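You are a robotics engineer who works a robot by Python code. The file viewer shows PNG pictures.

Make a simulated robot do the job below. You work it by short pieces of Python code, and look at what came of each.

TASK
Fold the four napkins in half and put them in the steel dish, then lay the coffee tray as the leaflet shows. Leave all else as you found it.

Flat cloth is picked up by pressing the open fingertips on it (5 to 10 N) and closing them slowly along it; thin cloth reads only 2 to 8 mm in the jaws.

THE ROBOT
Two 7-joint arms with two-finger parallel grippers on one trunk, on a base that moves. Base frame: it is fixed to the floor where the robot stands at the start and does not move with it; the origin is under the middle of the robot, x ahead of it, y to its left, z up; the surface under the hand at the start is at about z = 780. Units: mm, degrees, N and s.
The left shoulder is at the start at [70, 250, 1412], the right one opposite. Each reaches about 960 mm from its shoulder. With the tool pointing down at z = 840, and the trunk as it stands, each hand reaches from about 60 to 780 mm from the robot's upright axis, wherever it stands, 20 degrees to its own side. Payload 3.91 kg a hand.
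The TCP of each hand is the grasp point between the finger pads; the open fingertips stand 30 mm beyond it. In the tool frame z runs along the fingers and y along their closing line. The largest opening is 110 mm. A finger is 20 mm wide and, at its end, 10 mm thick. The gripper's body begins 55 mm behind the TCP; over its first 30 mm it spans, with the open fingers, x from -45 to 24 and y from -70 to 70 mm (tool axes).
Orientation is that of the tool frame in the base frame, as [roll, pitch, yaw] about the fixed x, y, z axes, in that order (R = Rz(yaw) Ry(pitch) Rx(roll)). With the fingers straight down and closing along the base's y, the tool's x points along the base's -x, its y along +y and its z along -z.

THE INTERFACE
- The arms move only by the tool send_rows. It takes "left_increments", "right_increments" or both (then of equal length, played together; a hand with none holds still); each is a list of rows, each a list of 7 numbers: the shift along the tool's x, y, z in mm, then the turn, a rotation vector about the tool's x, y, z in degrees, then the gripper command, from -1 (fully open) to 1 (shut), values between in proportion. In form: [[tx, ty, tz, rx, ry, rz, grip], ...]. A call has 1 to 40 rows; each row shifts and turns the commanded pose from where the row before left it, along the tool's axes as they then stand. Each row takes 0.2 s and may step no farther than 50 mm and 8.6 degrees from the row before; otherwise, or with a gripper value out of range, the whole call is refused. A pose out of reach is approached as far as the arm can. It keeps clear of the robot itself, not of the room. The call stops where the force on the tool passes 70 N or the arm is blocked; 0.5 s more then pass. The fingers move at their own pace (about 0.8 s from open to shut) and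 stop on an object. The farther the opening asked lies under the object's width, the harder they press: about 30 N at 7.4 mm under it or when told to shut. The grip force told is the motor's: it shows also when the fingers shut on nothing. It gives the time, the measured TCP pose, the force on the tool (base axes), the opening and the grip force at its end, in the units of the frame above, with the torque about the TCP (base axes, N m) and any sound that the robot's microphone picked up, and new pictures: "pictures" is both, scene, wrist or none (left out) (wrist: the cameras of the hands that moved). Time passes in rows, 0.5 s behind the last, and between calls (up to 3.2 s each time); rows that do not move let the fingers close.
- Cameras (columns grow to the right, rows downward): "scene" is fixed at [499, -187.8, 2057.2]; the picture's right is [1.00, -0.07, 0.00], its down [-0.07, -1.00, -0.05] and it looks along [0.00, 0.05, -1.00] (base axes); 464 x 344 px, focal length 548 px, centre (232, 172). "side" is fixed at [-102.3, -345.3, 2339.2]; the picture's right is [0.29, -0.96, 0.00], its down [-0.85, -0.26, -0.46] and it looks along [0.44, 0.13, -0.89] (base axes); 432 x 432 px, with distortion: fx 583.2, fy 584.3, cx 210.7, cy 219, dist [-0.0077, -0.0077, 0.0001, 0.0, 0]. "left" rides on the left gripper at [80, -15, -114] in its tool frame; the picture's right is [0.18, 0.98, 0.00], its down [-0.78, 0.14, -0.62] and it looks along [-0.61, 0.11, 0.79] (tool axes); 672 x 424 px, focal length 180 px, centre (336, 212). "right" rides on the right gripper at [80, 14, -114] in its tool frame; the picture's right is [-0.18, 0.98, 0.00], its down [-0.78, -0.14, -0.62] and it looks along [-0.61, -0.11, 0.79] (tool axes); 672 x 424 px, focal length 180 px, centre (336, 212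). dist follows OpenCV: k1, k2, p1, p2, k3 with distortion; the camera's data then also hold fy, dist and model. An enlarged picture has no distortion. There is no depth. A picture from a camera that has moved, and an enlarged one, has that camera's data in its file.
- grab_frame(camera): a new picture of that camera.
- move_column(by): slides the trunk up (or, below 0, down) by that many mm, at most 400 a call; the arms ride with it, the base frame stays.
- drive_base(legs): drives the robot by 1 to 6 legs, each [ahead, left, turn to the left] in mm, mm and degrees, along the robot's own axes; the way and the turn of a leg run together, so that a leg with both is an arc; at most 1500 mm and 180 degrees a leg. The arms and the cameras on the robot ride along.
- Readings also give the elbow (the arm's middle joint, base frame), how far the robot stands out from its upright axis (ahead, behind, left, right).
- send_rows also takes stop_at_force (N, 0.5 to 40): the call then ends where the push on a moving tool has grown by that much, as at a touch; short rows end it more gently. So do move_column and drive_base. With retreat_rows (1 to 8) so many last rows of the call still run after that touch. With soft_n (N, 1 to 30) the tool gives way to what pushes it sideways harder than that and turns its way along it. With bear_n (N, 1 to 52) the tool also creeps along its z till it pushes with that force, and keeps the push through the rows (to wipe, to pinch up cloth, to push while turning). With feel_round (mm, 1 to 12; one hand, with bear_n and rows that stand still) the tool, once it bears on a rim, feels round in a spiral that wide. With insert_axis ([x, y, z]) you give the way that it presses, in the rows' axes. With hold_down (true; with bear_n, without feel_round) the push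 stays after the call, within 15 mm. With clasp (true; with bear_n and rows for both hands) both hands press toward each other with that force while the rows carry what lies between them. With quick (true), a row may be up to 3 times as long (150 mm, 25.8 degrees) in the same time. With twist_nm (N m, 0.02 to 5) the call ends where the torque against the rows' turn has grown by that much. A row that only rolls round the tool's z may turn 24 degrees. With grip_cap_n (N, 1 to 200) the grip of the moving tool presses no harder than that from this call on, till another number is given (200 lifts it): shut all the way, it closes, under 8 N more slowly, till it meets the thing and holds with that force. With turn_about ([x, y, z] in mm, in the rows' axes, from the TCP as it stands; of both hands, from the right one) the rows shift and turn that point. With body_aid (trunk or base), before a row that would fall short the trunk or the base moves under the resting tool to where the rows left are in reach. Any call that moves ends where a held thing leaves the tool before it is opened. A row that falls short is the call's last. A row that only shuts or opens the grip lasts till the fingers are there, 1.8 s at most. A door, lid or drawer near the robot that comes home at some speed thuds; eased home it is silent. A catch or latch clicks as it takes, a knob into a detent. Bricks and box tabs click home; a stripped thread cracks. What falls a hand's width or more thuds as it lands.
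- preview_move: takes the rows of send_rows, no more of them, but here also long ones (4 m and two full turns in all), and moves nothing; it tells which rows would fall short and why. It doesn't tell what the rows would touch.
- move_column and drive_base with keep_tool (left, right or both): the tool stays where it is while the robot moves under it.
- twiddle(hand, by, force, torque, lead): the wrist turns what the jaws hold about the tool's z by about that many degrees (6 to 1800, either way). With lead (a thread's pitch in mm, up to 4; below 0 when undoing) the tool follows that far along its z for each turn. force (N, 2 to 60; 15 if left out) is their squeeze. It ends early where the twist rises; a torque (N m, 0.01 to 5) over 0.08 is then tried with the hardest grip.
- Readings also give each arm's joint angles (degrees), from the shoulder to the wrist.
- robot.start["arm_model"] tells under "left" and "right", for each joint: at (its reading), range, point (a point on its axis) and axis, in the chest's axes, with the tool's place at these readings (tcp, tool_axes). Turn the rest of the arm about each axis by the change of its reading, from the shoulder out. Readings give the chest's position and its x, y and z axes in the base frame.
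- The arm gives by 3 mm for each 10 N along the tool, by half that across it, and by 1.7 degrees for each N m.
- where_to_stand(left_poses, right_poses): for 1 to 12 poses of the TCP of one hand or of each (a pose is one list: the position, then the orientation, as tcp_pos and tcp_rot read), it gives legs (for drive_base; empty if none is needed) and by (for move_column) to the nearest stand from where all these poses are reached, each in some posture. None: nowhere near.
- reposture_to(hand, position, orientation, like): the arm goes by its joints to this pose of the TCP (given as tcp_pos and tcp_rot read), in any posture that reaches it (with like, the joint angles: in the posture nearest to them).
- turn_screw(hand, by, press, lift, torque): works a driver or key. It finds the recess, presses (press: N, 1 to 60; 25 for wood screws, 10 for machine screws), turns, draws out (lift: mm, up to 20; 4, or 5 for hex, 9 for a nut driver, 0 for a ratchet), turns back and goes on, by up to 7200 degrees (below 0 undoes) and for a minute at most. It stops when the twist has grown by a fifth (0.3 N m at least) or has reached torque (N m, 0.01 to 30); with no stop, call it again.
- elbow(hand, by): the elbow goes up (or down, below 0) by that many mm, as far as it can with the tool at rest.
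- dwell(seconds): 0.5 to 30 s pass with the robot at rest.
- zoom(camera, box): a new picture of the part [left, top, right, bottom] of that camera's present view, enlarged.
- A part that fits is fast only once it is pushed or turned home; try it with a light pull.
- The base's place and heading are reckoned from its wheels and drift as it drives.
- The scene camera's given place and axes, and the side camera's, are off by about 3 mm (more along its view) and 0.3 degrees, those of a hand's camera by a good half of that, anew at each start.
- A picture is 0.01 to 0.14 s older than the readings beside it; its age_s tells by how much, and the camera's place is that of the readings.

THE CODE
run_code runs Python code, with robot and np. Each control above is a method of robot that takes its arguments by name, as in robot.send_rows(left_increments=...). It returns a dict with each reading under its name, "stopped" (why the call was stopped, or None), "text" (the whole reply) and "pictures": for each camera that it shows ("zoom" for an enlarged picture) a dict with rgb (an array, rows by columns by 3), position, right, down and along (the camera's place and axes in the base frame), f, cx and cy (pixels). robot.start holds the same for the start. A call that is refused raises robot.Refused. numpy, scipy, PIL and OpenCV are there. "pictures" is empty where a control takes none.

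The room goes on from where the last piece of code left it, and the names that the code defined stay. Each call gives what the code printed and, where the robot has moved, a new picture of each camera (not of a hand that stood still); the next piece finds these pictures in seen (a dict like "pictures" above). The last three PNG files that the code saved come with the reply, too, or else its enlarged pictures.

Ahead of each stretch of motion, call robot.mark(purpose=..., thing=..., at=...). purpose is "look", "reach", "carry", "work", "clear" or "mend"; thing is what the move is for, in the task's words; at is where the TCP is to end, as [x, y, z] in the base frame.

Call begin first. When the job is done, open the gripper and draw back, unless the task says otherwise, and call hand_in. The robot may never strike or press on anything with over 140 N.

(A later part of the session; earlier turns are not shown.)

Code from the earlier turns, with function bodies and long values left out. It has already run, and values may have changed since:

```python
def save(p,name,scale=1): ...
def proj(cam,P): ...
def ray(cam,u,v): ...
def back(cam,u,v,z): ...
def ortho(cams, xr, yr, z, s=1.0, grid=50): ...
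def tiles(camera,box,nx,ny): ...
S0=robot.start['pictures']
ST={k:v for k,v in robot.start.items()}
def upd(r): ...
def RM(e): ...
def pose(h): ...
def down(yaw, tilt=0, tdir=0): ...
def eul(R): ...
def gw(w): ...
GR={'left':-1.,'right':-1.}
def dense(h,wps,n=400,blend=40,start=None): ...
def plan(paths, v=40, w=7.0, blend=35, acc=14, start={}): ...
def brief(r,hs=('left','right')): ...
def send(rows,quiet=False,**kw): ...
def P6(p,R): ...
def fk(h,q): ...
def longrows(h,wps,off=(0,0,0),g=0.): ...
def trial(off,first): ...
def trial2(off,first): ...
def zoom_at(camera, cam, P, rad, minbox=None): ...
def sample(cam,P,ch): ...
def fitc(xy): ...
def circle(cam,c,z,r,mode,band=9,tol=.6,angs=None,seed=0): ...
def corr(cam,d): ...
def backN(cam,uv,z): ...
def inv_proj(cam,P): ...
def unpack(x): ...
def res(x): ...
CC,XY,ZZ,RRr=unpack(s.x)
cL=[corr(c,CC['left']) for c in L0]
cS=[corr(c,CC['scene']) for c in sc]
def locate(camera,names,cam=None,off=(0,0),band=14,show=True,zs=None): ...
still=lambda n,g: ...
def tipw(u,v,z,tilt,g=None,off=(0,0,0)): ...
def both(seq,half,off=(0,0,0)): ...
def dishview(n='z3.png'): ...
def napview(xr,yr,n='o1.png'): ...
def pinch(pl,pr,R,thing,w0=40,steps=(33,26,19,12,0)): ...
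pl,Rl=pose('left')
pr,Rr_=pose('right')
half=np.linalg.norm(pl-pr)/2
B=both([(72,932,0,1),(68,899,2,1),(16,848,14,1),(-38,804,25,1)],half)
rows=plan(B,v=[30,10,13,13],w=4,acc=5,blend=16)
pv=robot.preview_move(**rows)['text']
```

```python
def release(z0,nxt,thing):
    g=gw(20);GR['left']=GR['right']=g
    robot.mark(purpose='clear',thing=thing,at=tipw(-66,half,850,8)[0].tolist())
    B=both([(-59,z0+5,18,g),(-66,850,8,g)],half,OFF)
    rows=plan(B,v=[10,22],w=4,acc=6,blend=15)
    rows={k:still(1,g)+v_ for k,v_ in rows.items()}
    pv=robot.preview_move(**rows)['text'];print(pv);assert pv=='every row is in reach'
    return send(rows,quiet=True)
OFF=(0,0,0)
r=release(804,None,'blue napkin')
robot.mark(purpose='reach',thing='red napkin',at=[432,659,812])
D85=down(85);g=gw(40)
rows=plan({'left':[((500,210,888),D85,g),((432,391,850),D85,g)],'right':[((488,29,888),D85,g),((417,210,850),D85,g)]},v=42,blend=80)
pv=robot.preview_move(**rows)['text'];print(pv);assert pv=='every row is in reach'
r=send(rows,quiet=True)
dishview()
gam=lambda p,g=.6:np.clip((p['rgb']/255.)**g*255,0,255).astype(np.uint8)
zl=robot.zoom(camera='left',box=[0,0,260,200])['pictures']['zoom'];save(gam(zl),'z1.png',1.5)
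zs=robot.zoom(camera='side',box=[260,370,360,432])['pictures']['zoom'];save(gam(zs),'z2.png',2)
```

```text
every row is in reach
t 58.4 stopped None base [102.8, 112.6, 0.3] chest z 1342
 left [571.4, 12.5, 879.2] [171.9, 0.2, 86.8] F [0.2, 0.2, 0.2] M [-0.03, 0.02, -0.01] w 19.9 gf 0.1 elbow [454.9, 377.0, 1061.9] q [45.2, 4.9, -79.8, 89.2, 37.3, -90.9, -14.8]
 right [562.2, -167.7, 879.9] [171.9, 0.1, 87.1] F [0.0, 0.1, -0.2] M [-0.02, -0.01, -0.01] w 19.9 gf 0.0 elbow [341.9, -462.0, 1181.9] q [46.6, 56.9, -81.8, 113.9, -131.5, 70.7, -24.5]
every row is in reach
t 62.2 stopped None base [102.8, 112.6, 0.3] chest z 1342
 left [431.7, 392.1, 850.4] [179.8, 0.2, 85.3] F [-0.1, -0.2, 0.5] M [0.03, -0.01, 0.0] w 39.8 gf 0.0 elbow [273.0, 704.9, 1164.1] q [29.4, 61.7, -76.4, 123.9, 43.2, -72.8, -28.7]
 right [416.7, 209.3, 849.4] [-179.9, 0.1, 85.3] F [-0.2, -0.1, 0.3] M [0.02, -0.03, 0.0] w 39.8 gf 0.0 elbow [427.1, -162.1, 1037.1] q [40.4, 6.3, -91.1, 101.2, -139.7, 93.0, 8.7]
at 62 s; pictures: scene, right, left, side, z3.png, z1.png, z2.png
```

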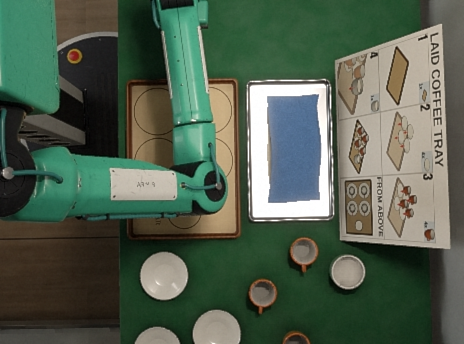

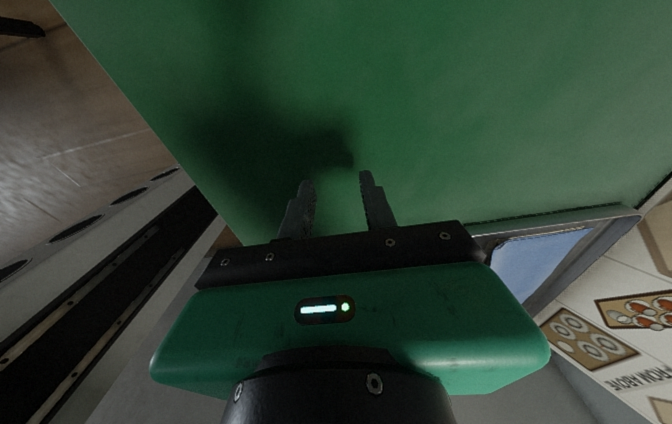

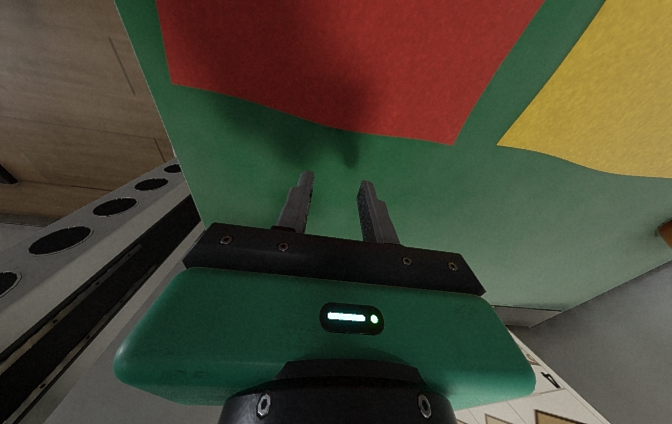

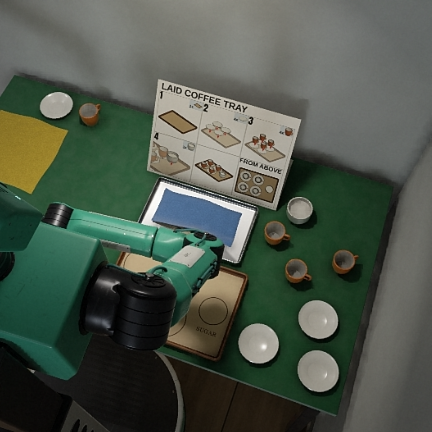

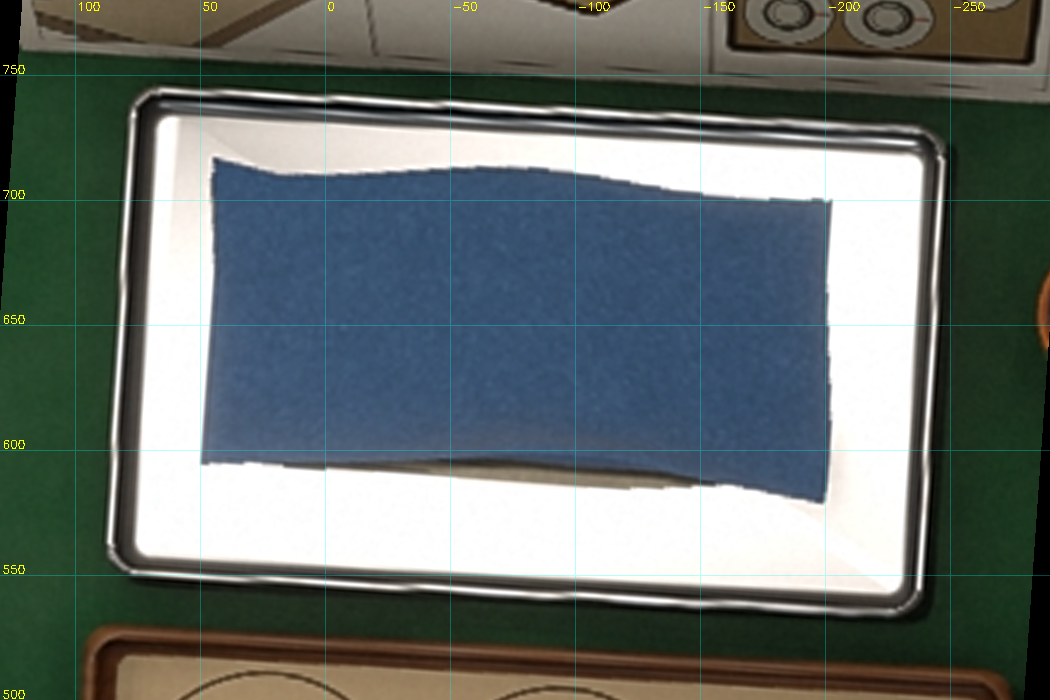

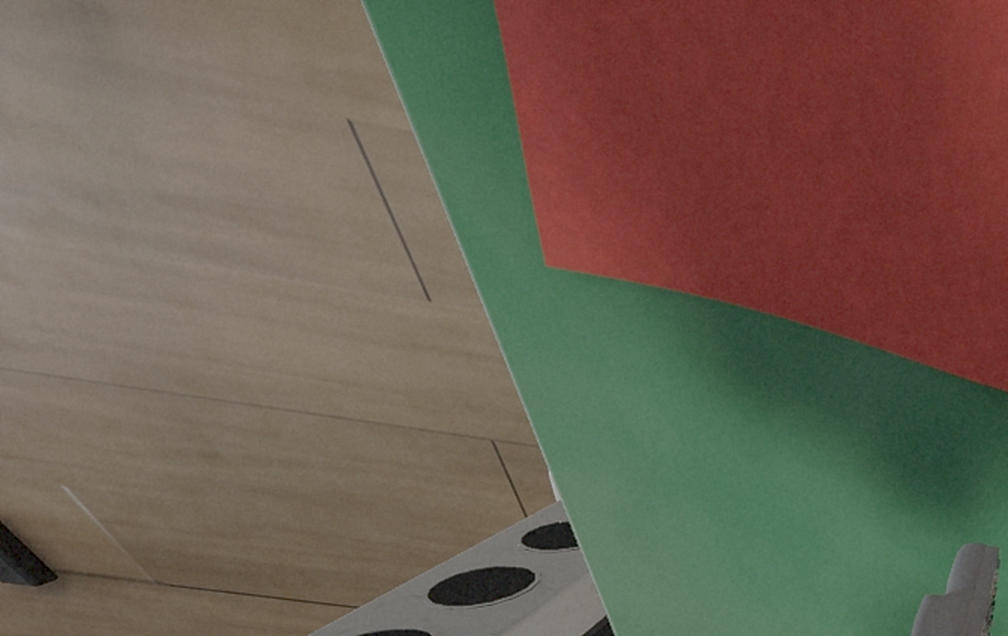

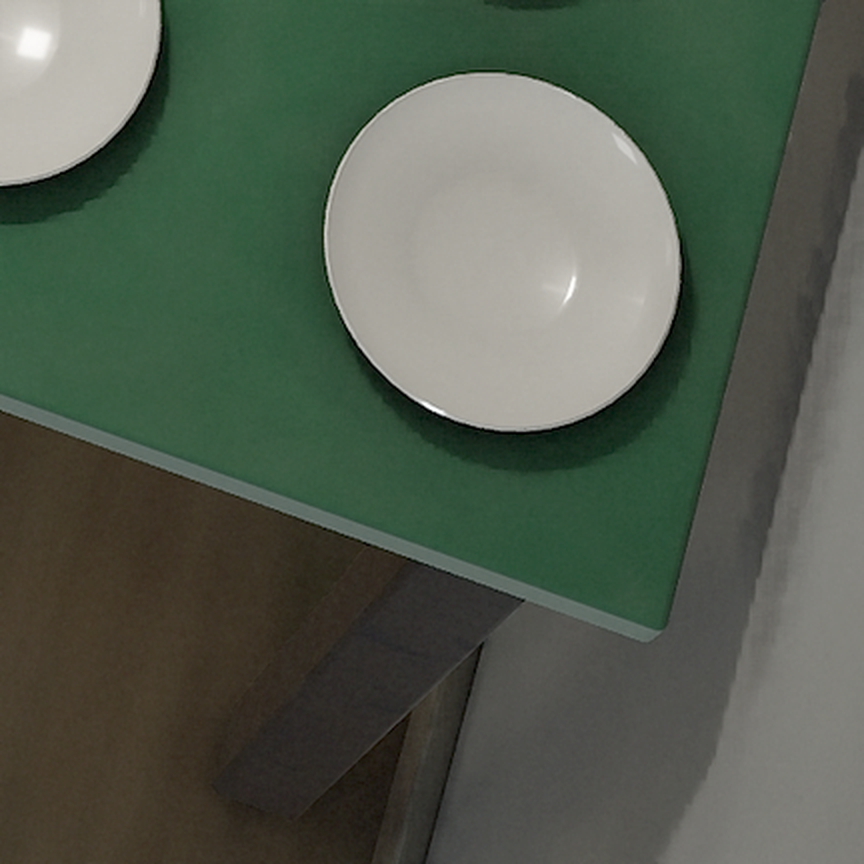

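```python
zs_=corr(zs,CC['side'])
for uv in [(215,790),(292,820)]: print('leg foot',back(zs_,uv[0]/2,uv[1]/2,0).round())
print('corner',back(zs_,666/2,628/2,782).round())
print('dark thing',back(zl,50/1.5,580/1.5,0).round(), 'table edge',back(zl,365/1.5,0,782).round())
print(back(cL[-4] if False else corr(S0['left'],CC['left']),548,273,782).round(),back(corr(S0['left'],CC['left']),672,183,782).round())
```

```text
leg foot [ 249. -534.    0.]
leg foot [ 247. -570.    0.]
corner [ 214. -588.  782.]
dark thing [-1437.  -239.     0.] table edge [274. 495. 782.]
[712. 711. 782.] [451. 684. 782.]
at 62 s; pictures: none, as the robot has not moved
```

```python
r=upd(robot.drive_base(legs=[[0,268,0]]));brief(r)
napview((260,600),(400,750))
```

```text
t 64.8 stopped None base [96.4, 373.8, -0.1] chest z 1342
 left [431.5, 653.3, 849.9] [179.8, 0.1, 85.1] F [0.0, -0.3, 0.3] M [0.05, -0.01, 0.0] w 39.8 gf 0.1 elbow [275.0, 967.0, 1162.7] q [29.3, 61.5, -76.4, 123.9, 43.0, -72.9, -28.6]
 right [416.4, 471.5, 849.3] [-179.9, 0.1, 85.1] F [-0.1, 0.1, 0.2] M [-0.01, -0.01, -0.01] w 39.8 gf 0.1 elbow [426.1, 99.9, 1037.2] q [40.3, 6.4, -91.1, 101.2, -139.7, 93.0, 8.7]
at 65 s; pictures: scene, right, left, side, o1.png
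```

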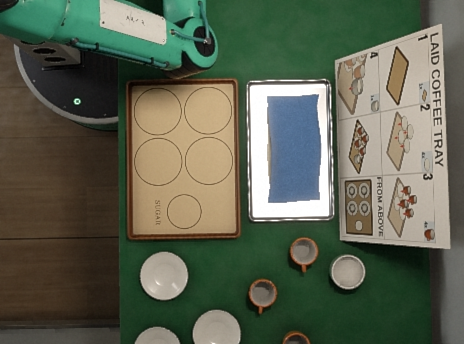

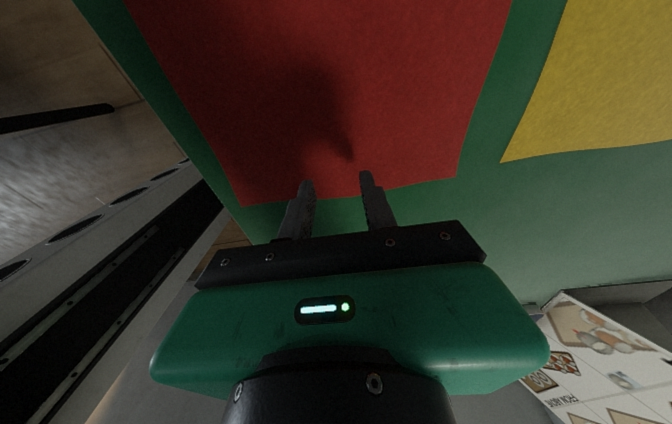

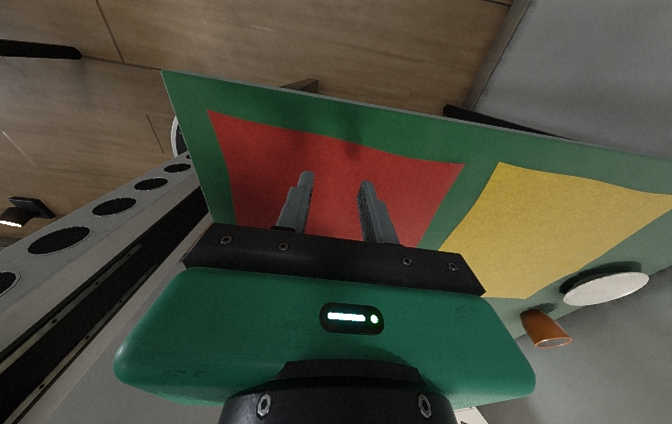

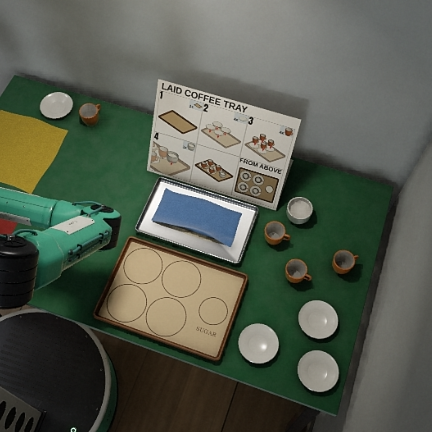

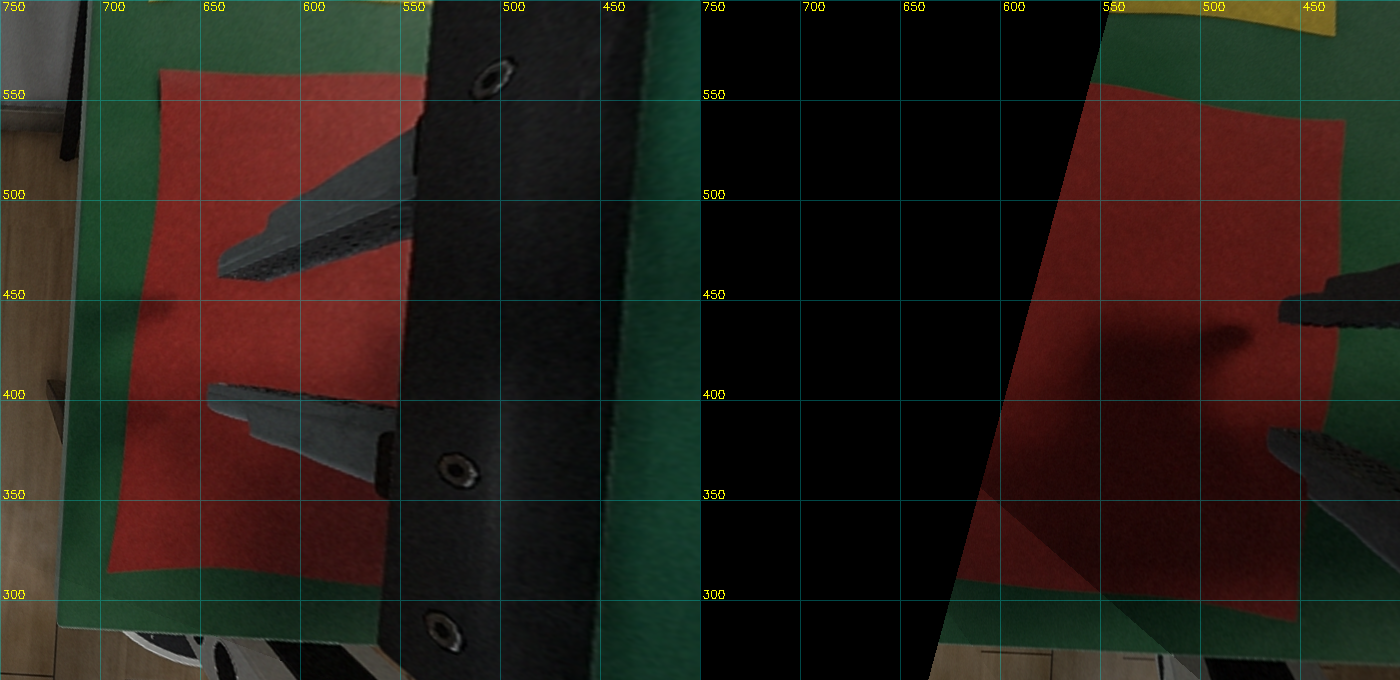

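```python
pinch((439.5,649),(418.5,466),down(83.5),'red napkin')
```

```text
t 65.7 stopped None base [96.4, 373.6, -0.0] chest z 1342
 left [439.3, 649.1, 816.0] [180.0, 0.2, 83.8] F [-0.1, -0.3, 0.1] M [0.04, -0.02, 0.0] w 39.8 gf 0.1 elbow [280.1, 955.0, 1144.2] q [28.3, 58.3, -77.4, 118.4, 41.6, -70.4, -31.0]
 right [418.6, 465.7, 816.8] [-179.8, 0.3, 83.9] F [0.0, 0.1, 0.3] M [-0.01, 0.0, 0.0] w 39.8 gf 0.1 elbow [418.1, 95.0, 1030.1] q [38.8, 7.1, -92.3, 97.6, -141.4, 89.2, 8.2]
t 73.5 stopped None base [96.4, 373.7, -0.1] chest z 1342
 left [440.0, 648.9, 812.0] [179.9, 0.2, 83.6] F [-0.8, 0.5, 8.3] M [0.05, -0.06, 0.0] w 2.0 gf 5.5 elbow [280.0, 953.0, 1141.9] q [28.2, 58.0, -77.4, 117.6, 41.3, -70.1, -31.4]
 right [417.6, 466.7, 812.9] [180.0, 0.0, 83.7] F [-1.4, 1.1, 6.8] M [0.01, 0.01, 0.0] w 2.7 gf 3.3 elbow [417.2, 95.9, 1029.1] q [38.6, 7.0, -92.6, 97.1, -141.8, 88.4, 8.3]
at 74 s; pictures: scene, right, left, side, z1.png, z2.png
```

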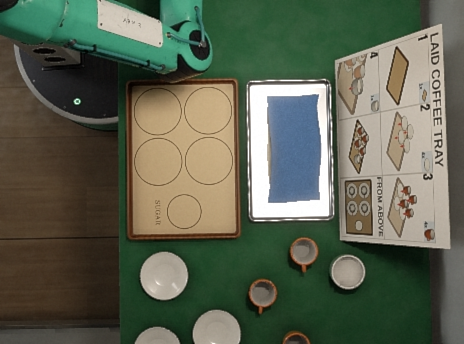

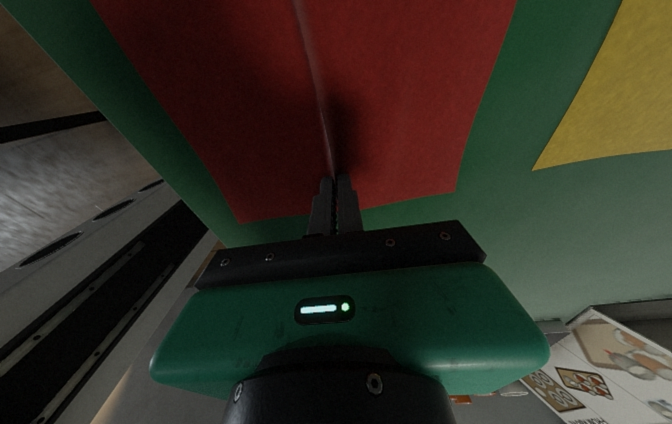

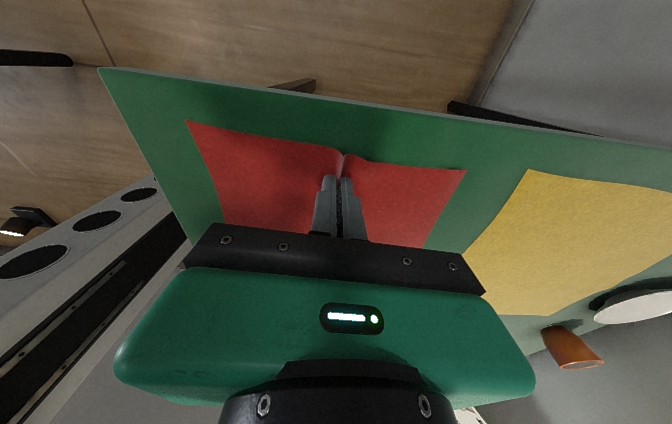

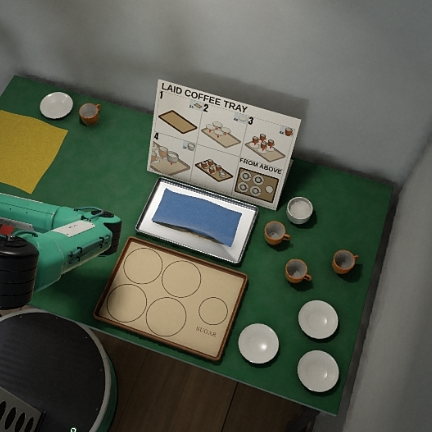

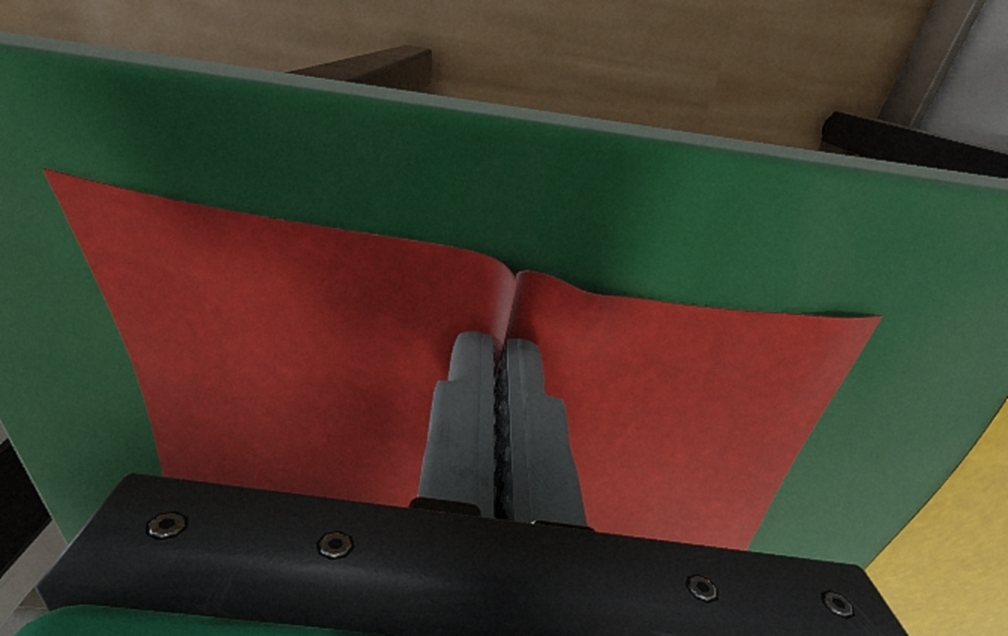

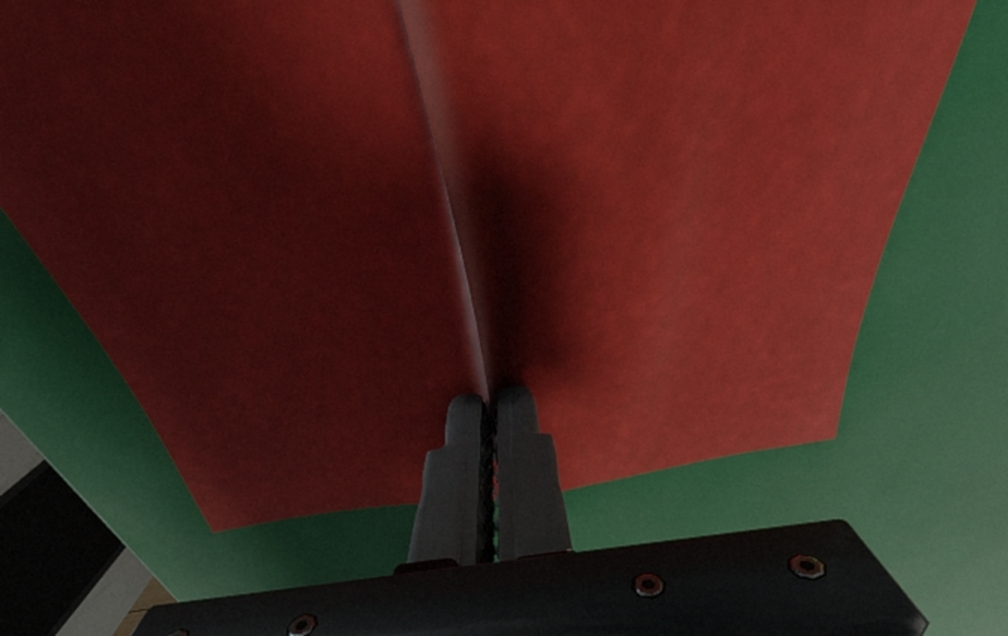

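```python
def liftfold(yaw,thing):
    global half
    pl,Rl=pose('left');pr,Rr_=pose('right');half=np.linalg.norm(pl-pr)/2
    robot.mark(purpose='work',thing=thing,at=[float(pl[0]),float(pl[1]),967])
    rows=plan({'left':[((pl[0],pl[1],968),down(yaw),1)],'right':[((pr[0],pr[1],968),down(yaw),1)]},v=25,acc=8)
    pv=robot.preview_move(**rows)['text'];print(pv);assert pv=='every row is in reach'
    r=send(rows,quiet=True)
    save(robot.zoom(camera='left',box=[170,20,510,260])['pictures']['zoom'],'z2.png',1.5)
liftfold(83.5,'red napkin')
```

```text
every row is in reach
t 75.7 stopped None base [96.4, 373.7, -0.1] chest z 1341
 left [439.3, 649.2, 965.5] [179.9, -0.1, 83.5] F [-0.2, -0.1, 0.2] M [0.0, -0.03, -0.01] w 2.0 gf 4.8 elbow [284.2, 982.1, 1202.1] q [37.6, 65.8, -69.9, 136.2, 55.2, -84.9, -28.2]
 right [418.3, 465.9, 964.3] [-179.9, 0.1, 83.3] F [0.1, -0.2, -0.1] M [0.04, 0.02, -0.01] w 2.0 gf 30.3 elbow [490.2, 105.0, 1103.9] q [53.6, 5.7, -90.4, 112.9, -125.3, 99.9, 20.9]
at 76 s; pictures: scene, right, left, side, z2.png
```

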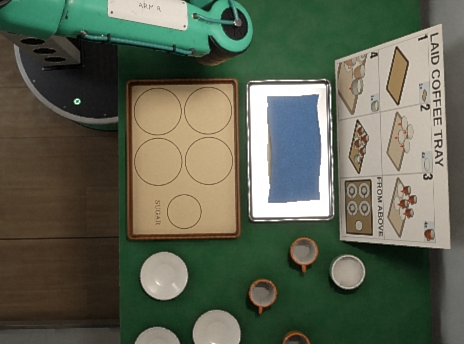

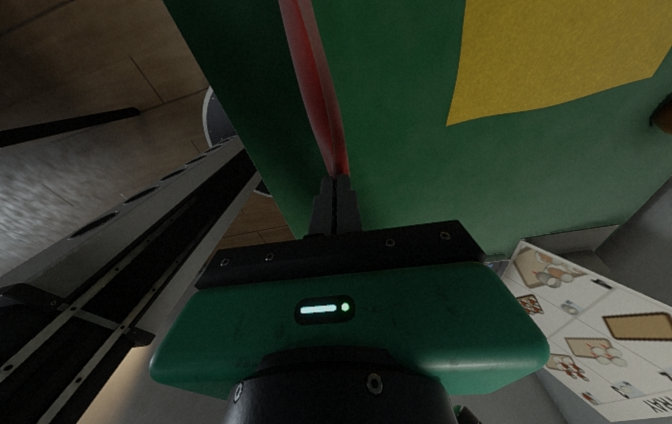

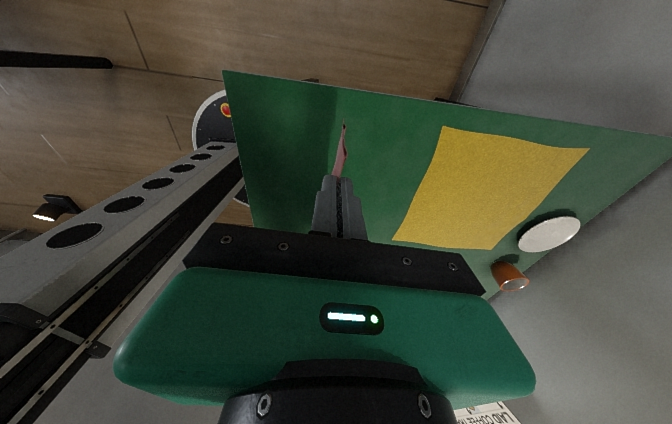

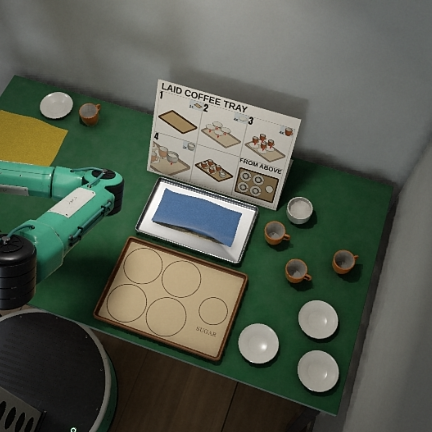

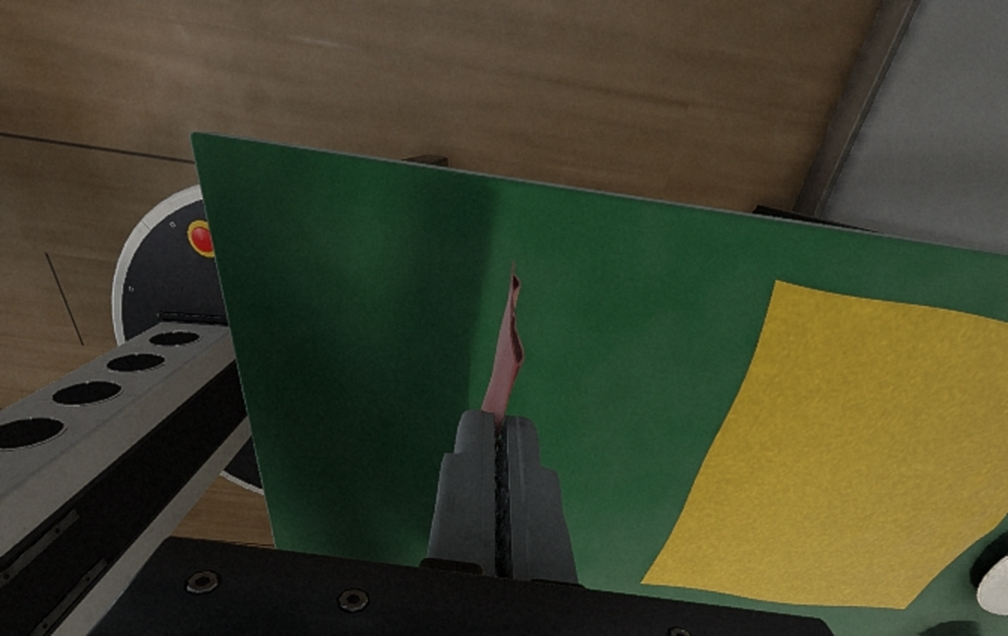

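```python
print(back(seen['left'],110,63,0).round())
robot.mark(purpose='carry',thing='red napkin',at=tipw(-40,half,808,25)[0].tolist())
r=upd(robot.drive_base(legs=[[3,-262,0]]));brief(r)
o=locate('right',['c1','c2','c3','c4','cs'])
save(robot.zoom(camera='left',box=[170,20,510,260])['pictures']['zoom'],'z2.png',1.)
```

```text
[-608.  692.    0.]
t 77.9 stopped None base [101.5, 116.4, 0.2] chest z 1341
 left [442.0, 392.7, 964.8] [179.9, 0.0, 83.6] F [-0.2, 0.4, 0.3] M [-0.05, -0.02, -0.01] w 2.0 gf 5.5 elbow [285.8, 722.9, 1203.0] q [37.5, 65.9, -70.0, 136.1, 55.2, -84.7, -28.3]
 right [421.3, 209.5, 964.6] [-180.0, 0.3, 83.4] F [0.1, 0.5, -0.1] M [-0.04, 0.0, -0.01] w 2.0 gf 29.9 elbow [493.0, -153.0, 1103.9] q [53.6, 5.5, -90.4, 112.8, -125.3, 99.9, 21.0]
right c1 at [451.8  20.8] r 60.52 n 38 d [-4.1 -3.8] by size [451.3  45.  814.9]
right c2 at [442.2 -89.9] r 51.16 n 30 d [-7.6  3. ] by size [ 441.9 -117.9  766.8]
right c3 at [341.2  29.9] r 56.58 n 52 d [ 2.7 -0.8] by size [344.2  37.1 796.6]
right c4 at [335.9 -98. ] r 53.31 n 31 d [  3.5 -11.2] by size [ 332.5 -109.9  779.4]
right cs at [ 379.9 -202.1] r 47.35 n 32 d [-5.1  4.2] by size [ 391.5 -116.6  839.3]
at 79 s; pictures: scene, right, left, side, z2.png
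```

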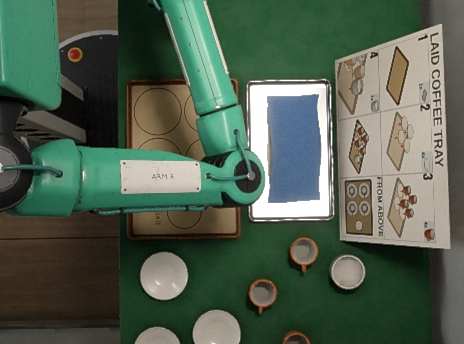

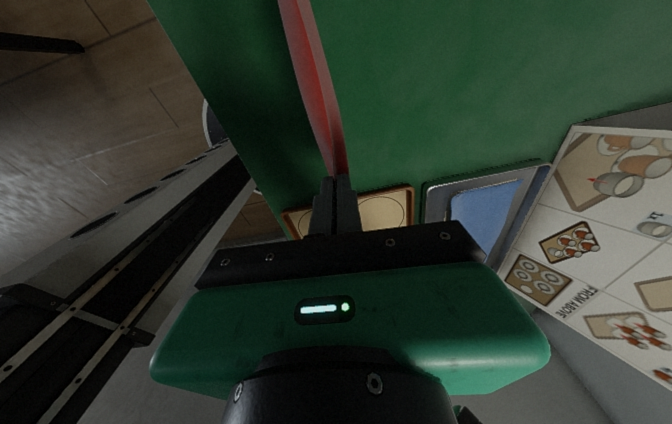

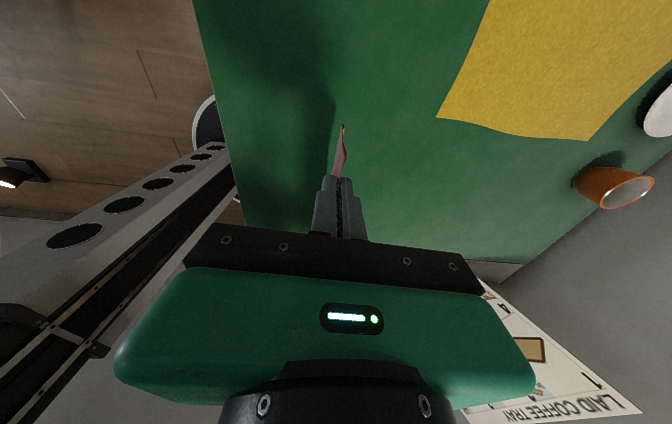

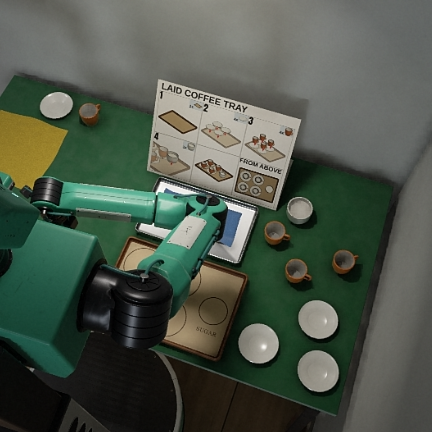

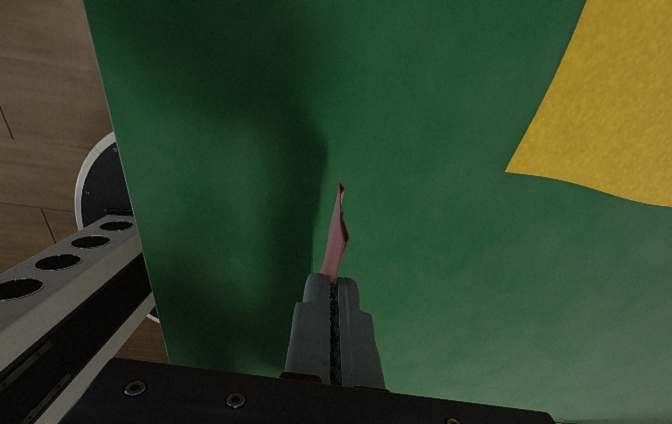

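```python
zr=robot.zoom(camera='right',box=[270,140,590,280])['pictures']['zoom']
save(np.hstack([ortho(zr,(450,780),(-50,150),804,2.5,50),ortho(cS,(450,780),(-50,150),804,2.5,50)]),'o1.png')
```

```text
at 79 s; pictures: o1.png
```

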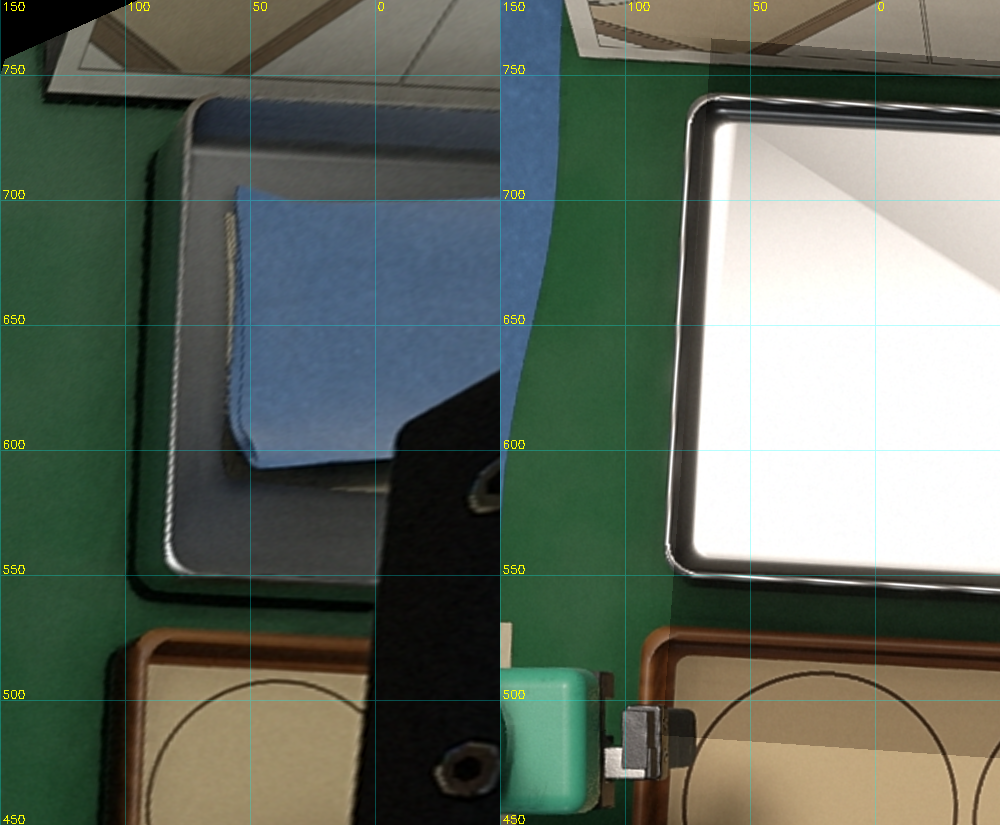

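```python
zr2=robot.zoom(camera='right',box=[425,165,535,235])['pictures']['zoom'];save(gam(zr2,.8),'z1.png',2)
def tri(obs):
    A=np.zeros((3,3));b=np.zeros(3)
    for cam,u,v in obs:
        d=ray(cam,u,v);d/=np.linalg.norm(d);M=np.eye(3)-np.outer(d,d);A+=M;b+=M@np.asarray(cam['position'])
    return np.linalg.solve(A,b)
uv,_=proj(zr,np.array([593,47,804.]));uv2,_=proj(corr(S0['scene'],CC['scene']),np.array([594.5,49.5,790.]))
print(tri([(zr,*uv),(corr(S0['scene'],CC['scene']),*uv2)]))
uv,_=proj(zr,np.array([706,55,804.]));uv2,_=proj(corr(S0['scene'],CC['scene']),np.array([717,45,790.]))
print(tri([(zr,*uv),(corr(S0['scene'],CC['scene']),*uv2)]))
```

```text
[593.31432876  46.78591835 803.72984773]
[716.9835277   44.795911   792.03517569]
at 79 s; pictures: z1.png
```

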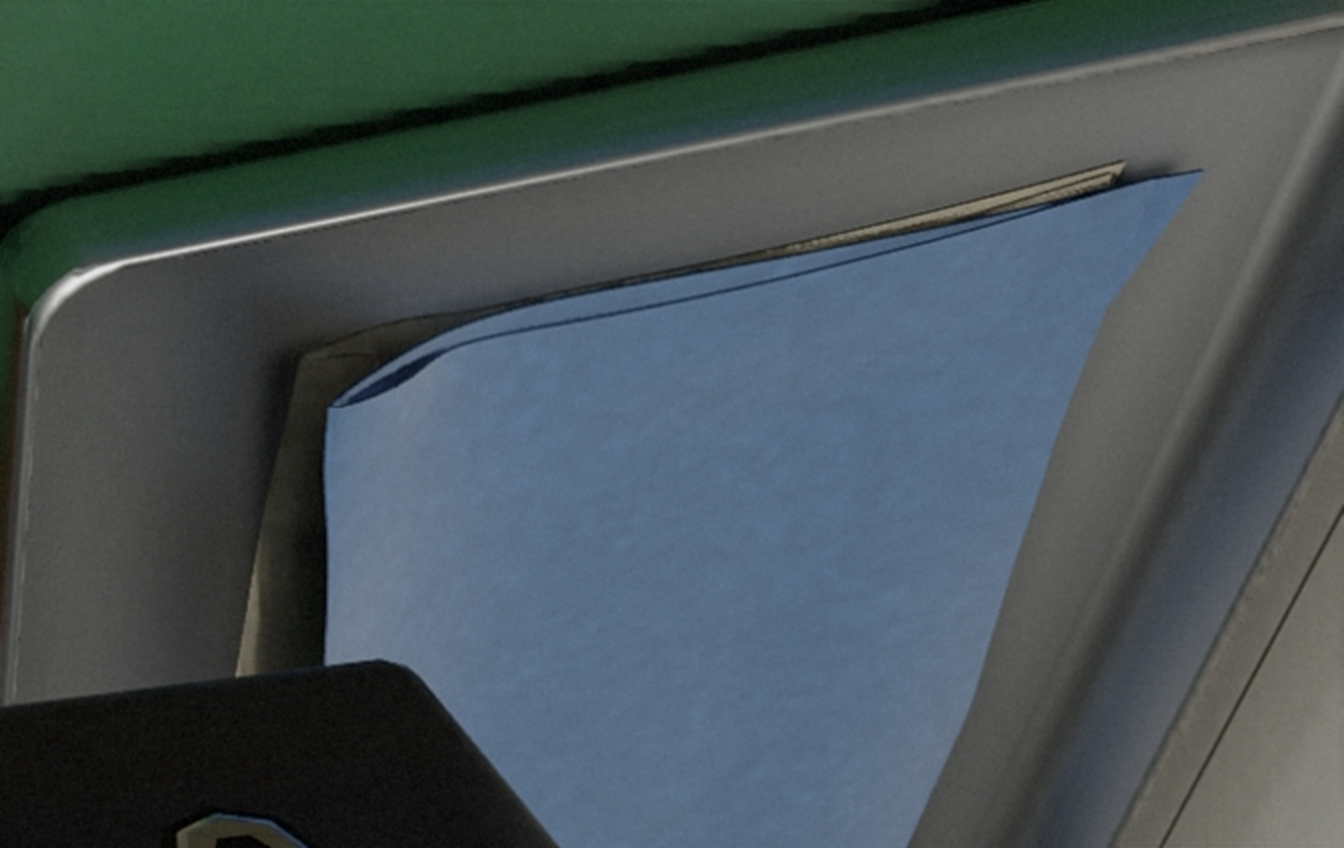

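```python
B=both([(58,934,0,1),(54,903,2,1),(0,853,14,1),(-53,809,24,1)],half)
rows=plan(B,v=[32,10,13,13],w=4,acc=5,blend=16)
pv=robot.preview_move(**rows)['text'];print(len(rows['left_increments']),pv)
assert pv=='every row is in reach'
r=send(rows,quiet=True)
save(robot.zoom(camera='left',box=[200,20,560,260])['pictures']['zoom'],'z2.png',1.5)
dishview()
```

```text
35 every row is in reach
t 86.1 stopped None base [101.5, 116.4, 0.2] chest z 1342
 left [577.2, 10.3, 835.2] [155.8, -0.2, 87.0] F [1.2, -1.1, 0.0] M [-0.13, 0.16, -0.08] w 2.0 gf 5.9 elbow [450.0, 380.1, 1055.2] q [44.2, 5.0, -89.8, 88.1, 20.1, -82.5, -5.4]
 right [566.8, -172.6, 834.7] [156.1, -0.2, 87.1] F [0.0, 1.8, -0.1] M [0.05, -0.01, 0.03] w 2.0 gf 29.7 elbow [323.0, -460.9, 1166.0] q [40.2, 57.5, -85.8, 113.0, -157.1, 59.6, -12.2]
at 86 s; pictures: scene, right, left, side, z2.png, z3.png
```

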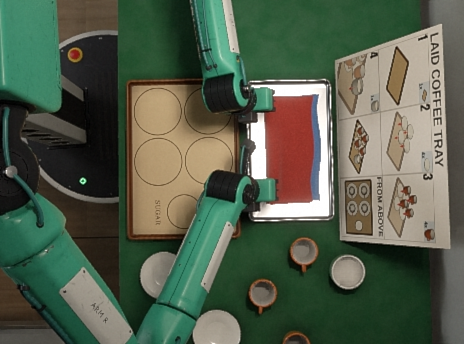

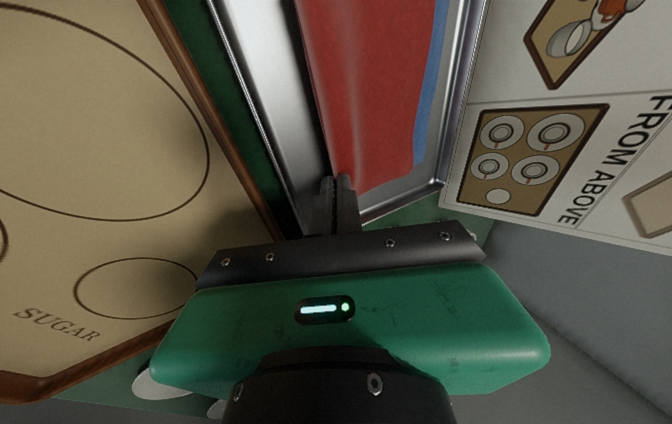

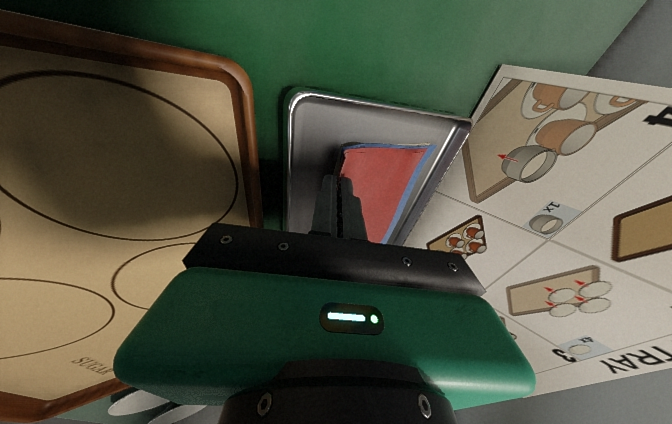

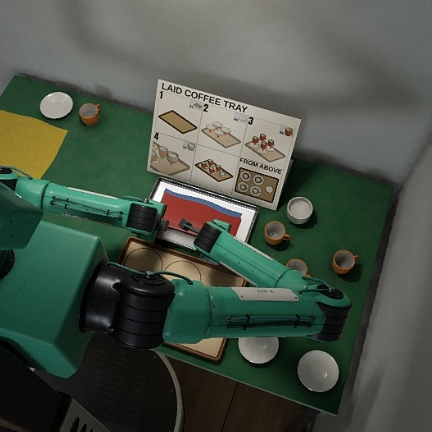

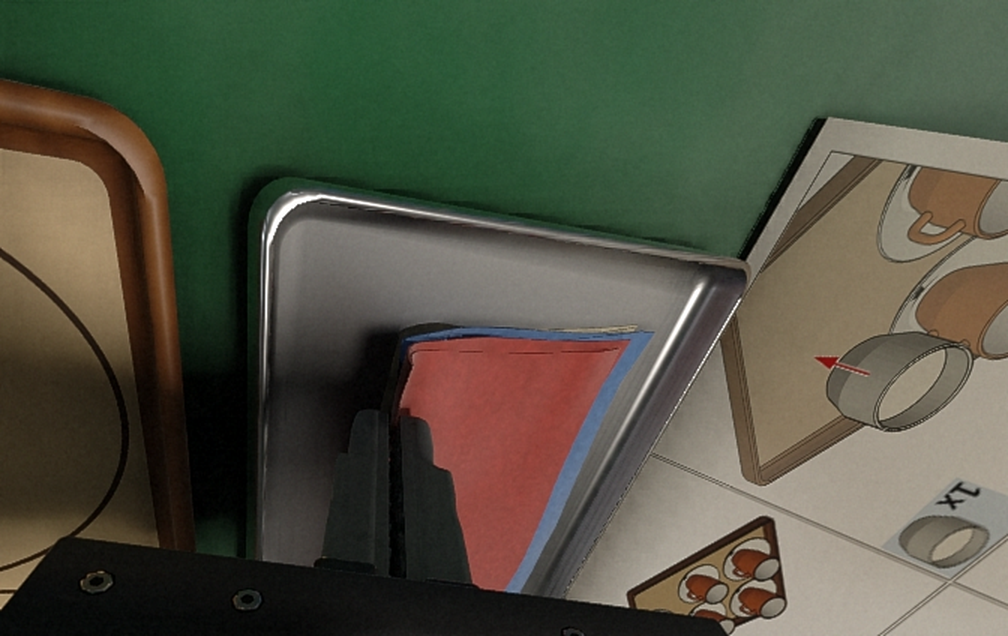

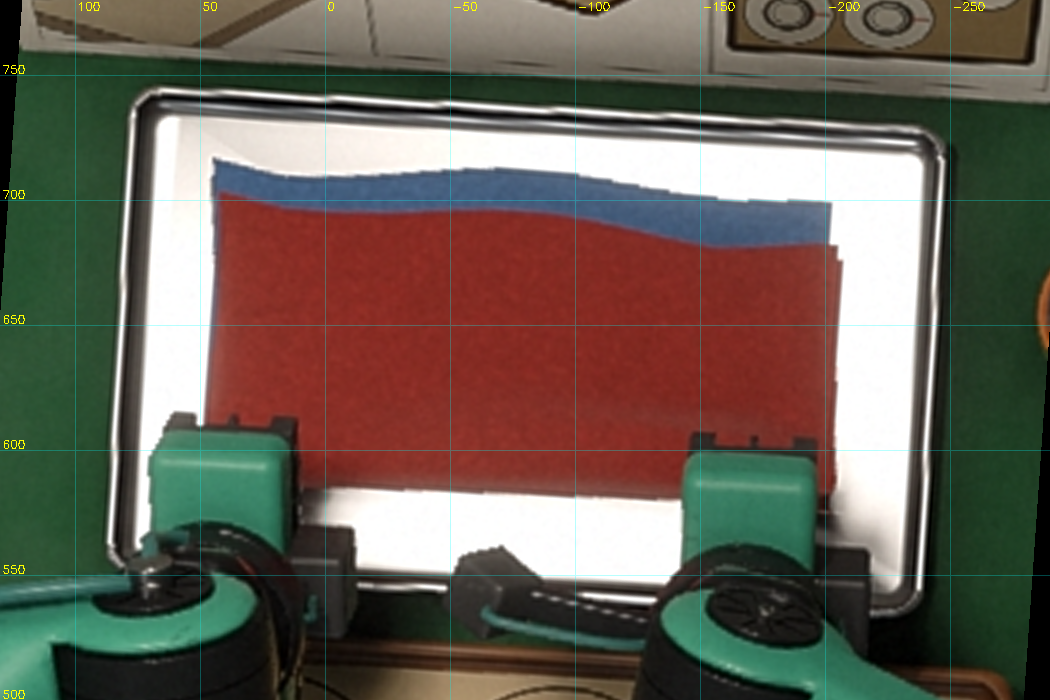

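```python
def release2(seq,thing):
    g=gw(20);GR['left']=GR['right']=g
    robot.mark(purpose='clear',thing=thing,at=tipw(seq[-1][0],half,seq[-1][1],seq[-1][2])[0].tolist())
    B=both([(*s_,g) for s_ in seq],half,OFF)
    rows=plan(B,v=[10,22],w=4,acc=6,blend=15)
    rows={k:still(1,g)+v_ for k,v_ in rows.items()}
    pv=robot.preview_move(**rows)['text'];print(pv);assert pv=='every row is in reach'
    return send(rows,quiet=True)
r=release2([(-72,816,17),(-76,850,8)],'red napkin')
save(robot.zoom(camera='left',box=[290,100,470,220])['pictures']['zoom'],'z2.png',1.5)
robot.mark(purpose='reach',thing='yellow napkin',at=[720,637,812])
D87=down(87);g=gw(40)
rows=plan({'left':[((660,235,890),D87,g),((724,378,850),D87,g)],'right':[((650,52,890),D87,g),((713,195,850),D87,g)]},v=42,blend=80)
pv=robot.preview_move(**rows)['text'];print(pv);assert pv=='every row is in reach'
r=send(rows,quiet=True)
r=upd(robot.drive_base(legs=[[0,262,0]]));brief(r)
dishview()
napview((550,890),(380,730))
```

```text
every row is in reach
t 89.1 stopped None base [101.5, 116.4, 0.2] chest z 1342
 left [563.1, 16.6, 880.0] [172.1, 0.0, 86.9] F [0.6, 0.2, 0.4] M [-0.03, 0.08, -0.02] w 20.3 gf 0.0 elbow [463.9, 384.3, 1070.0] q [46.8, 5.4, -82.7, 90.6, 39.1, -90.4, -11.8]
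 right [552.5, -166.8, 879.3] [171.8, -0.2, 86.7] F [-0.1, 0.1, 0.1] M [0.0, -0.02, 0.0] w 19.9 gf 0.0 elbow [343.0, -464.0, 1192.9] q [48.5, 58.3, -85.6, 115.5, -132.1, 68.7, -22.1]
every row is in reach
t 92.8 stopped None base [101.5, 116.4, 0.2] chest z 1342
 left [723.0, 377.8, 849.8] [-179.9, 0.1, 87.1] F [-0.2, 0.0, 0.3] M [0.0, -0.04, -0.01] w 39.4 gf 0.0 elbow [430.0, 590.0, 1134.0] q [50.2, 36.7, -71.3, 77.9, 60.6, -77.1, -53.7]
 right [712.5, 194.8, 849.4] [-179.8, 0.2, 87.1] F [-0.2, 0.0, 0.1] M [0.0, -0.02, 0.0] w 39.0 gf 0.0 elbow [511.9, -105.9, 1133.0] q [58.2, -1.2, -84.9, 56.4, -120.1, 77.5, -27.5]
t 95.4 stopped None base [99.6, 371.2, 0.0] chest z 1342
 left [722.6, 637.5, 849.5] [-179.9, 0.1, 87.0] F [0.0, -0.1, 0.3] M [0.01, -0.01, -0.01] w 39.4 gf 0.1 elbow [428.8, 850.1, 1133.9] q [50.1, 36.8, -71.3, 77.9, 60.6, -77.1, -53.8]
 right [711.8, 454.0, 849.3] [-179.8, 0.2, 87.0] F [-0.2, 0.0, 0.1] M [-0.01, -0.04, 0.0] w 39.0 gf 0.1 elbow [511.0, 153.2, 1133.0] q [58.2, -1.2, -84.9, 56.4, -120.1, 77.5, -27.5]
at 95 s; pictures: scene, right, left, side, z2.png, z3.png, o1.png
```

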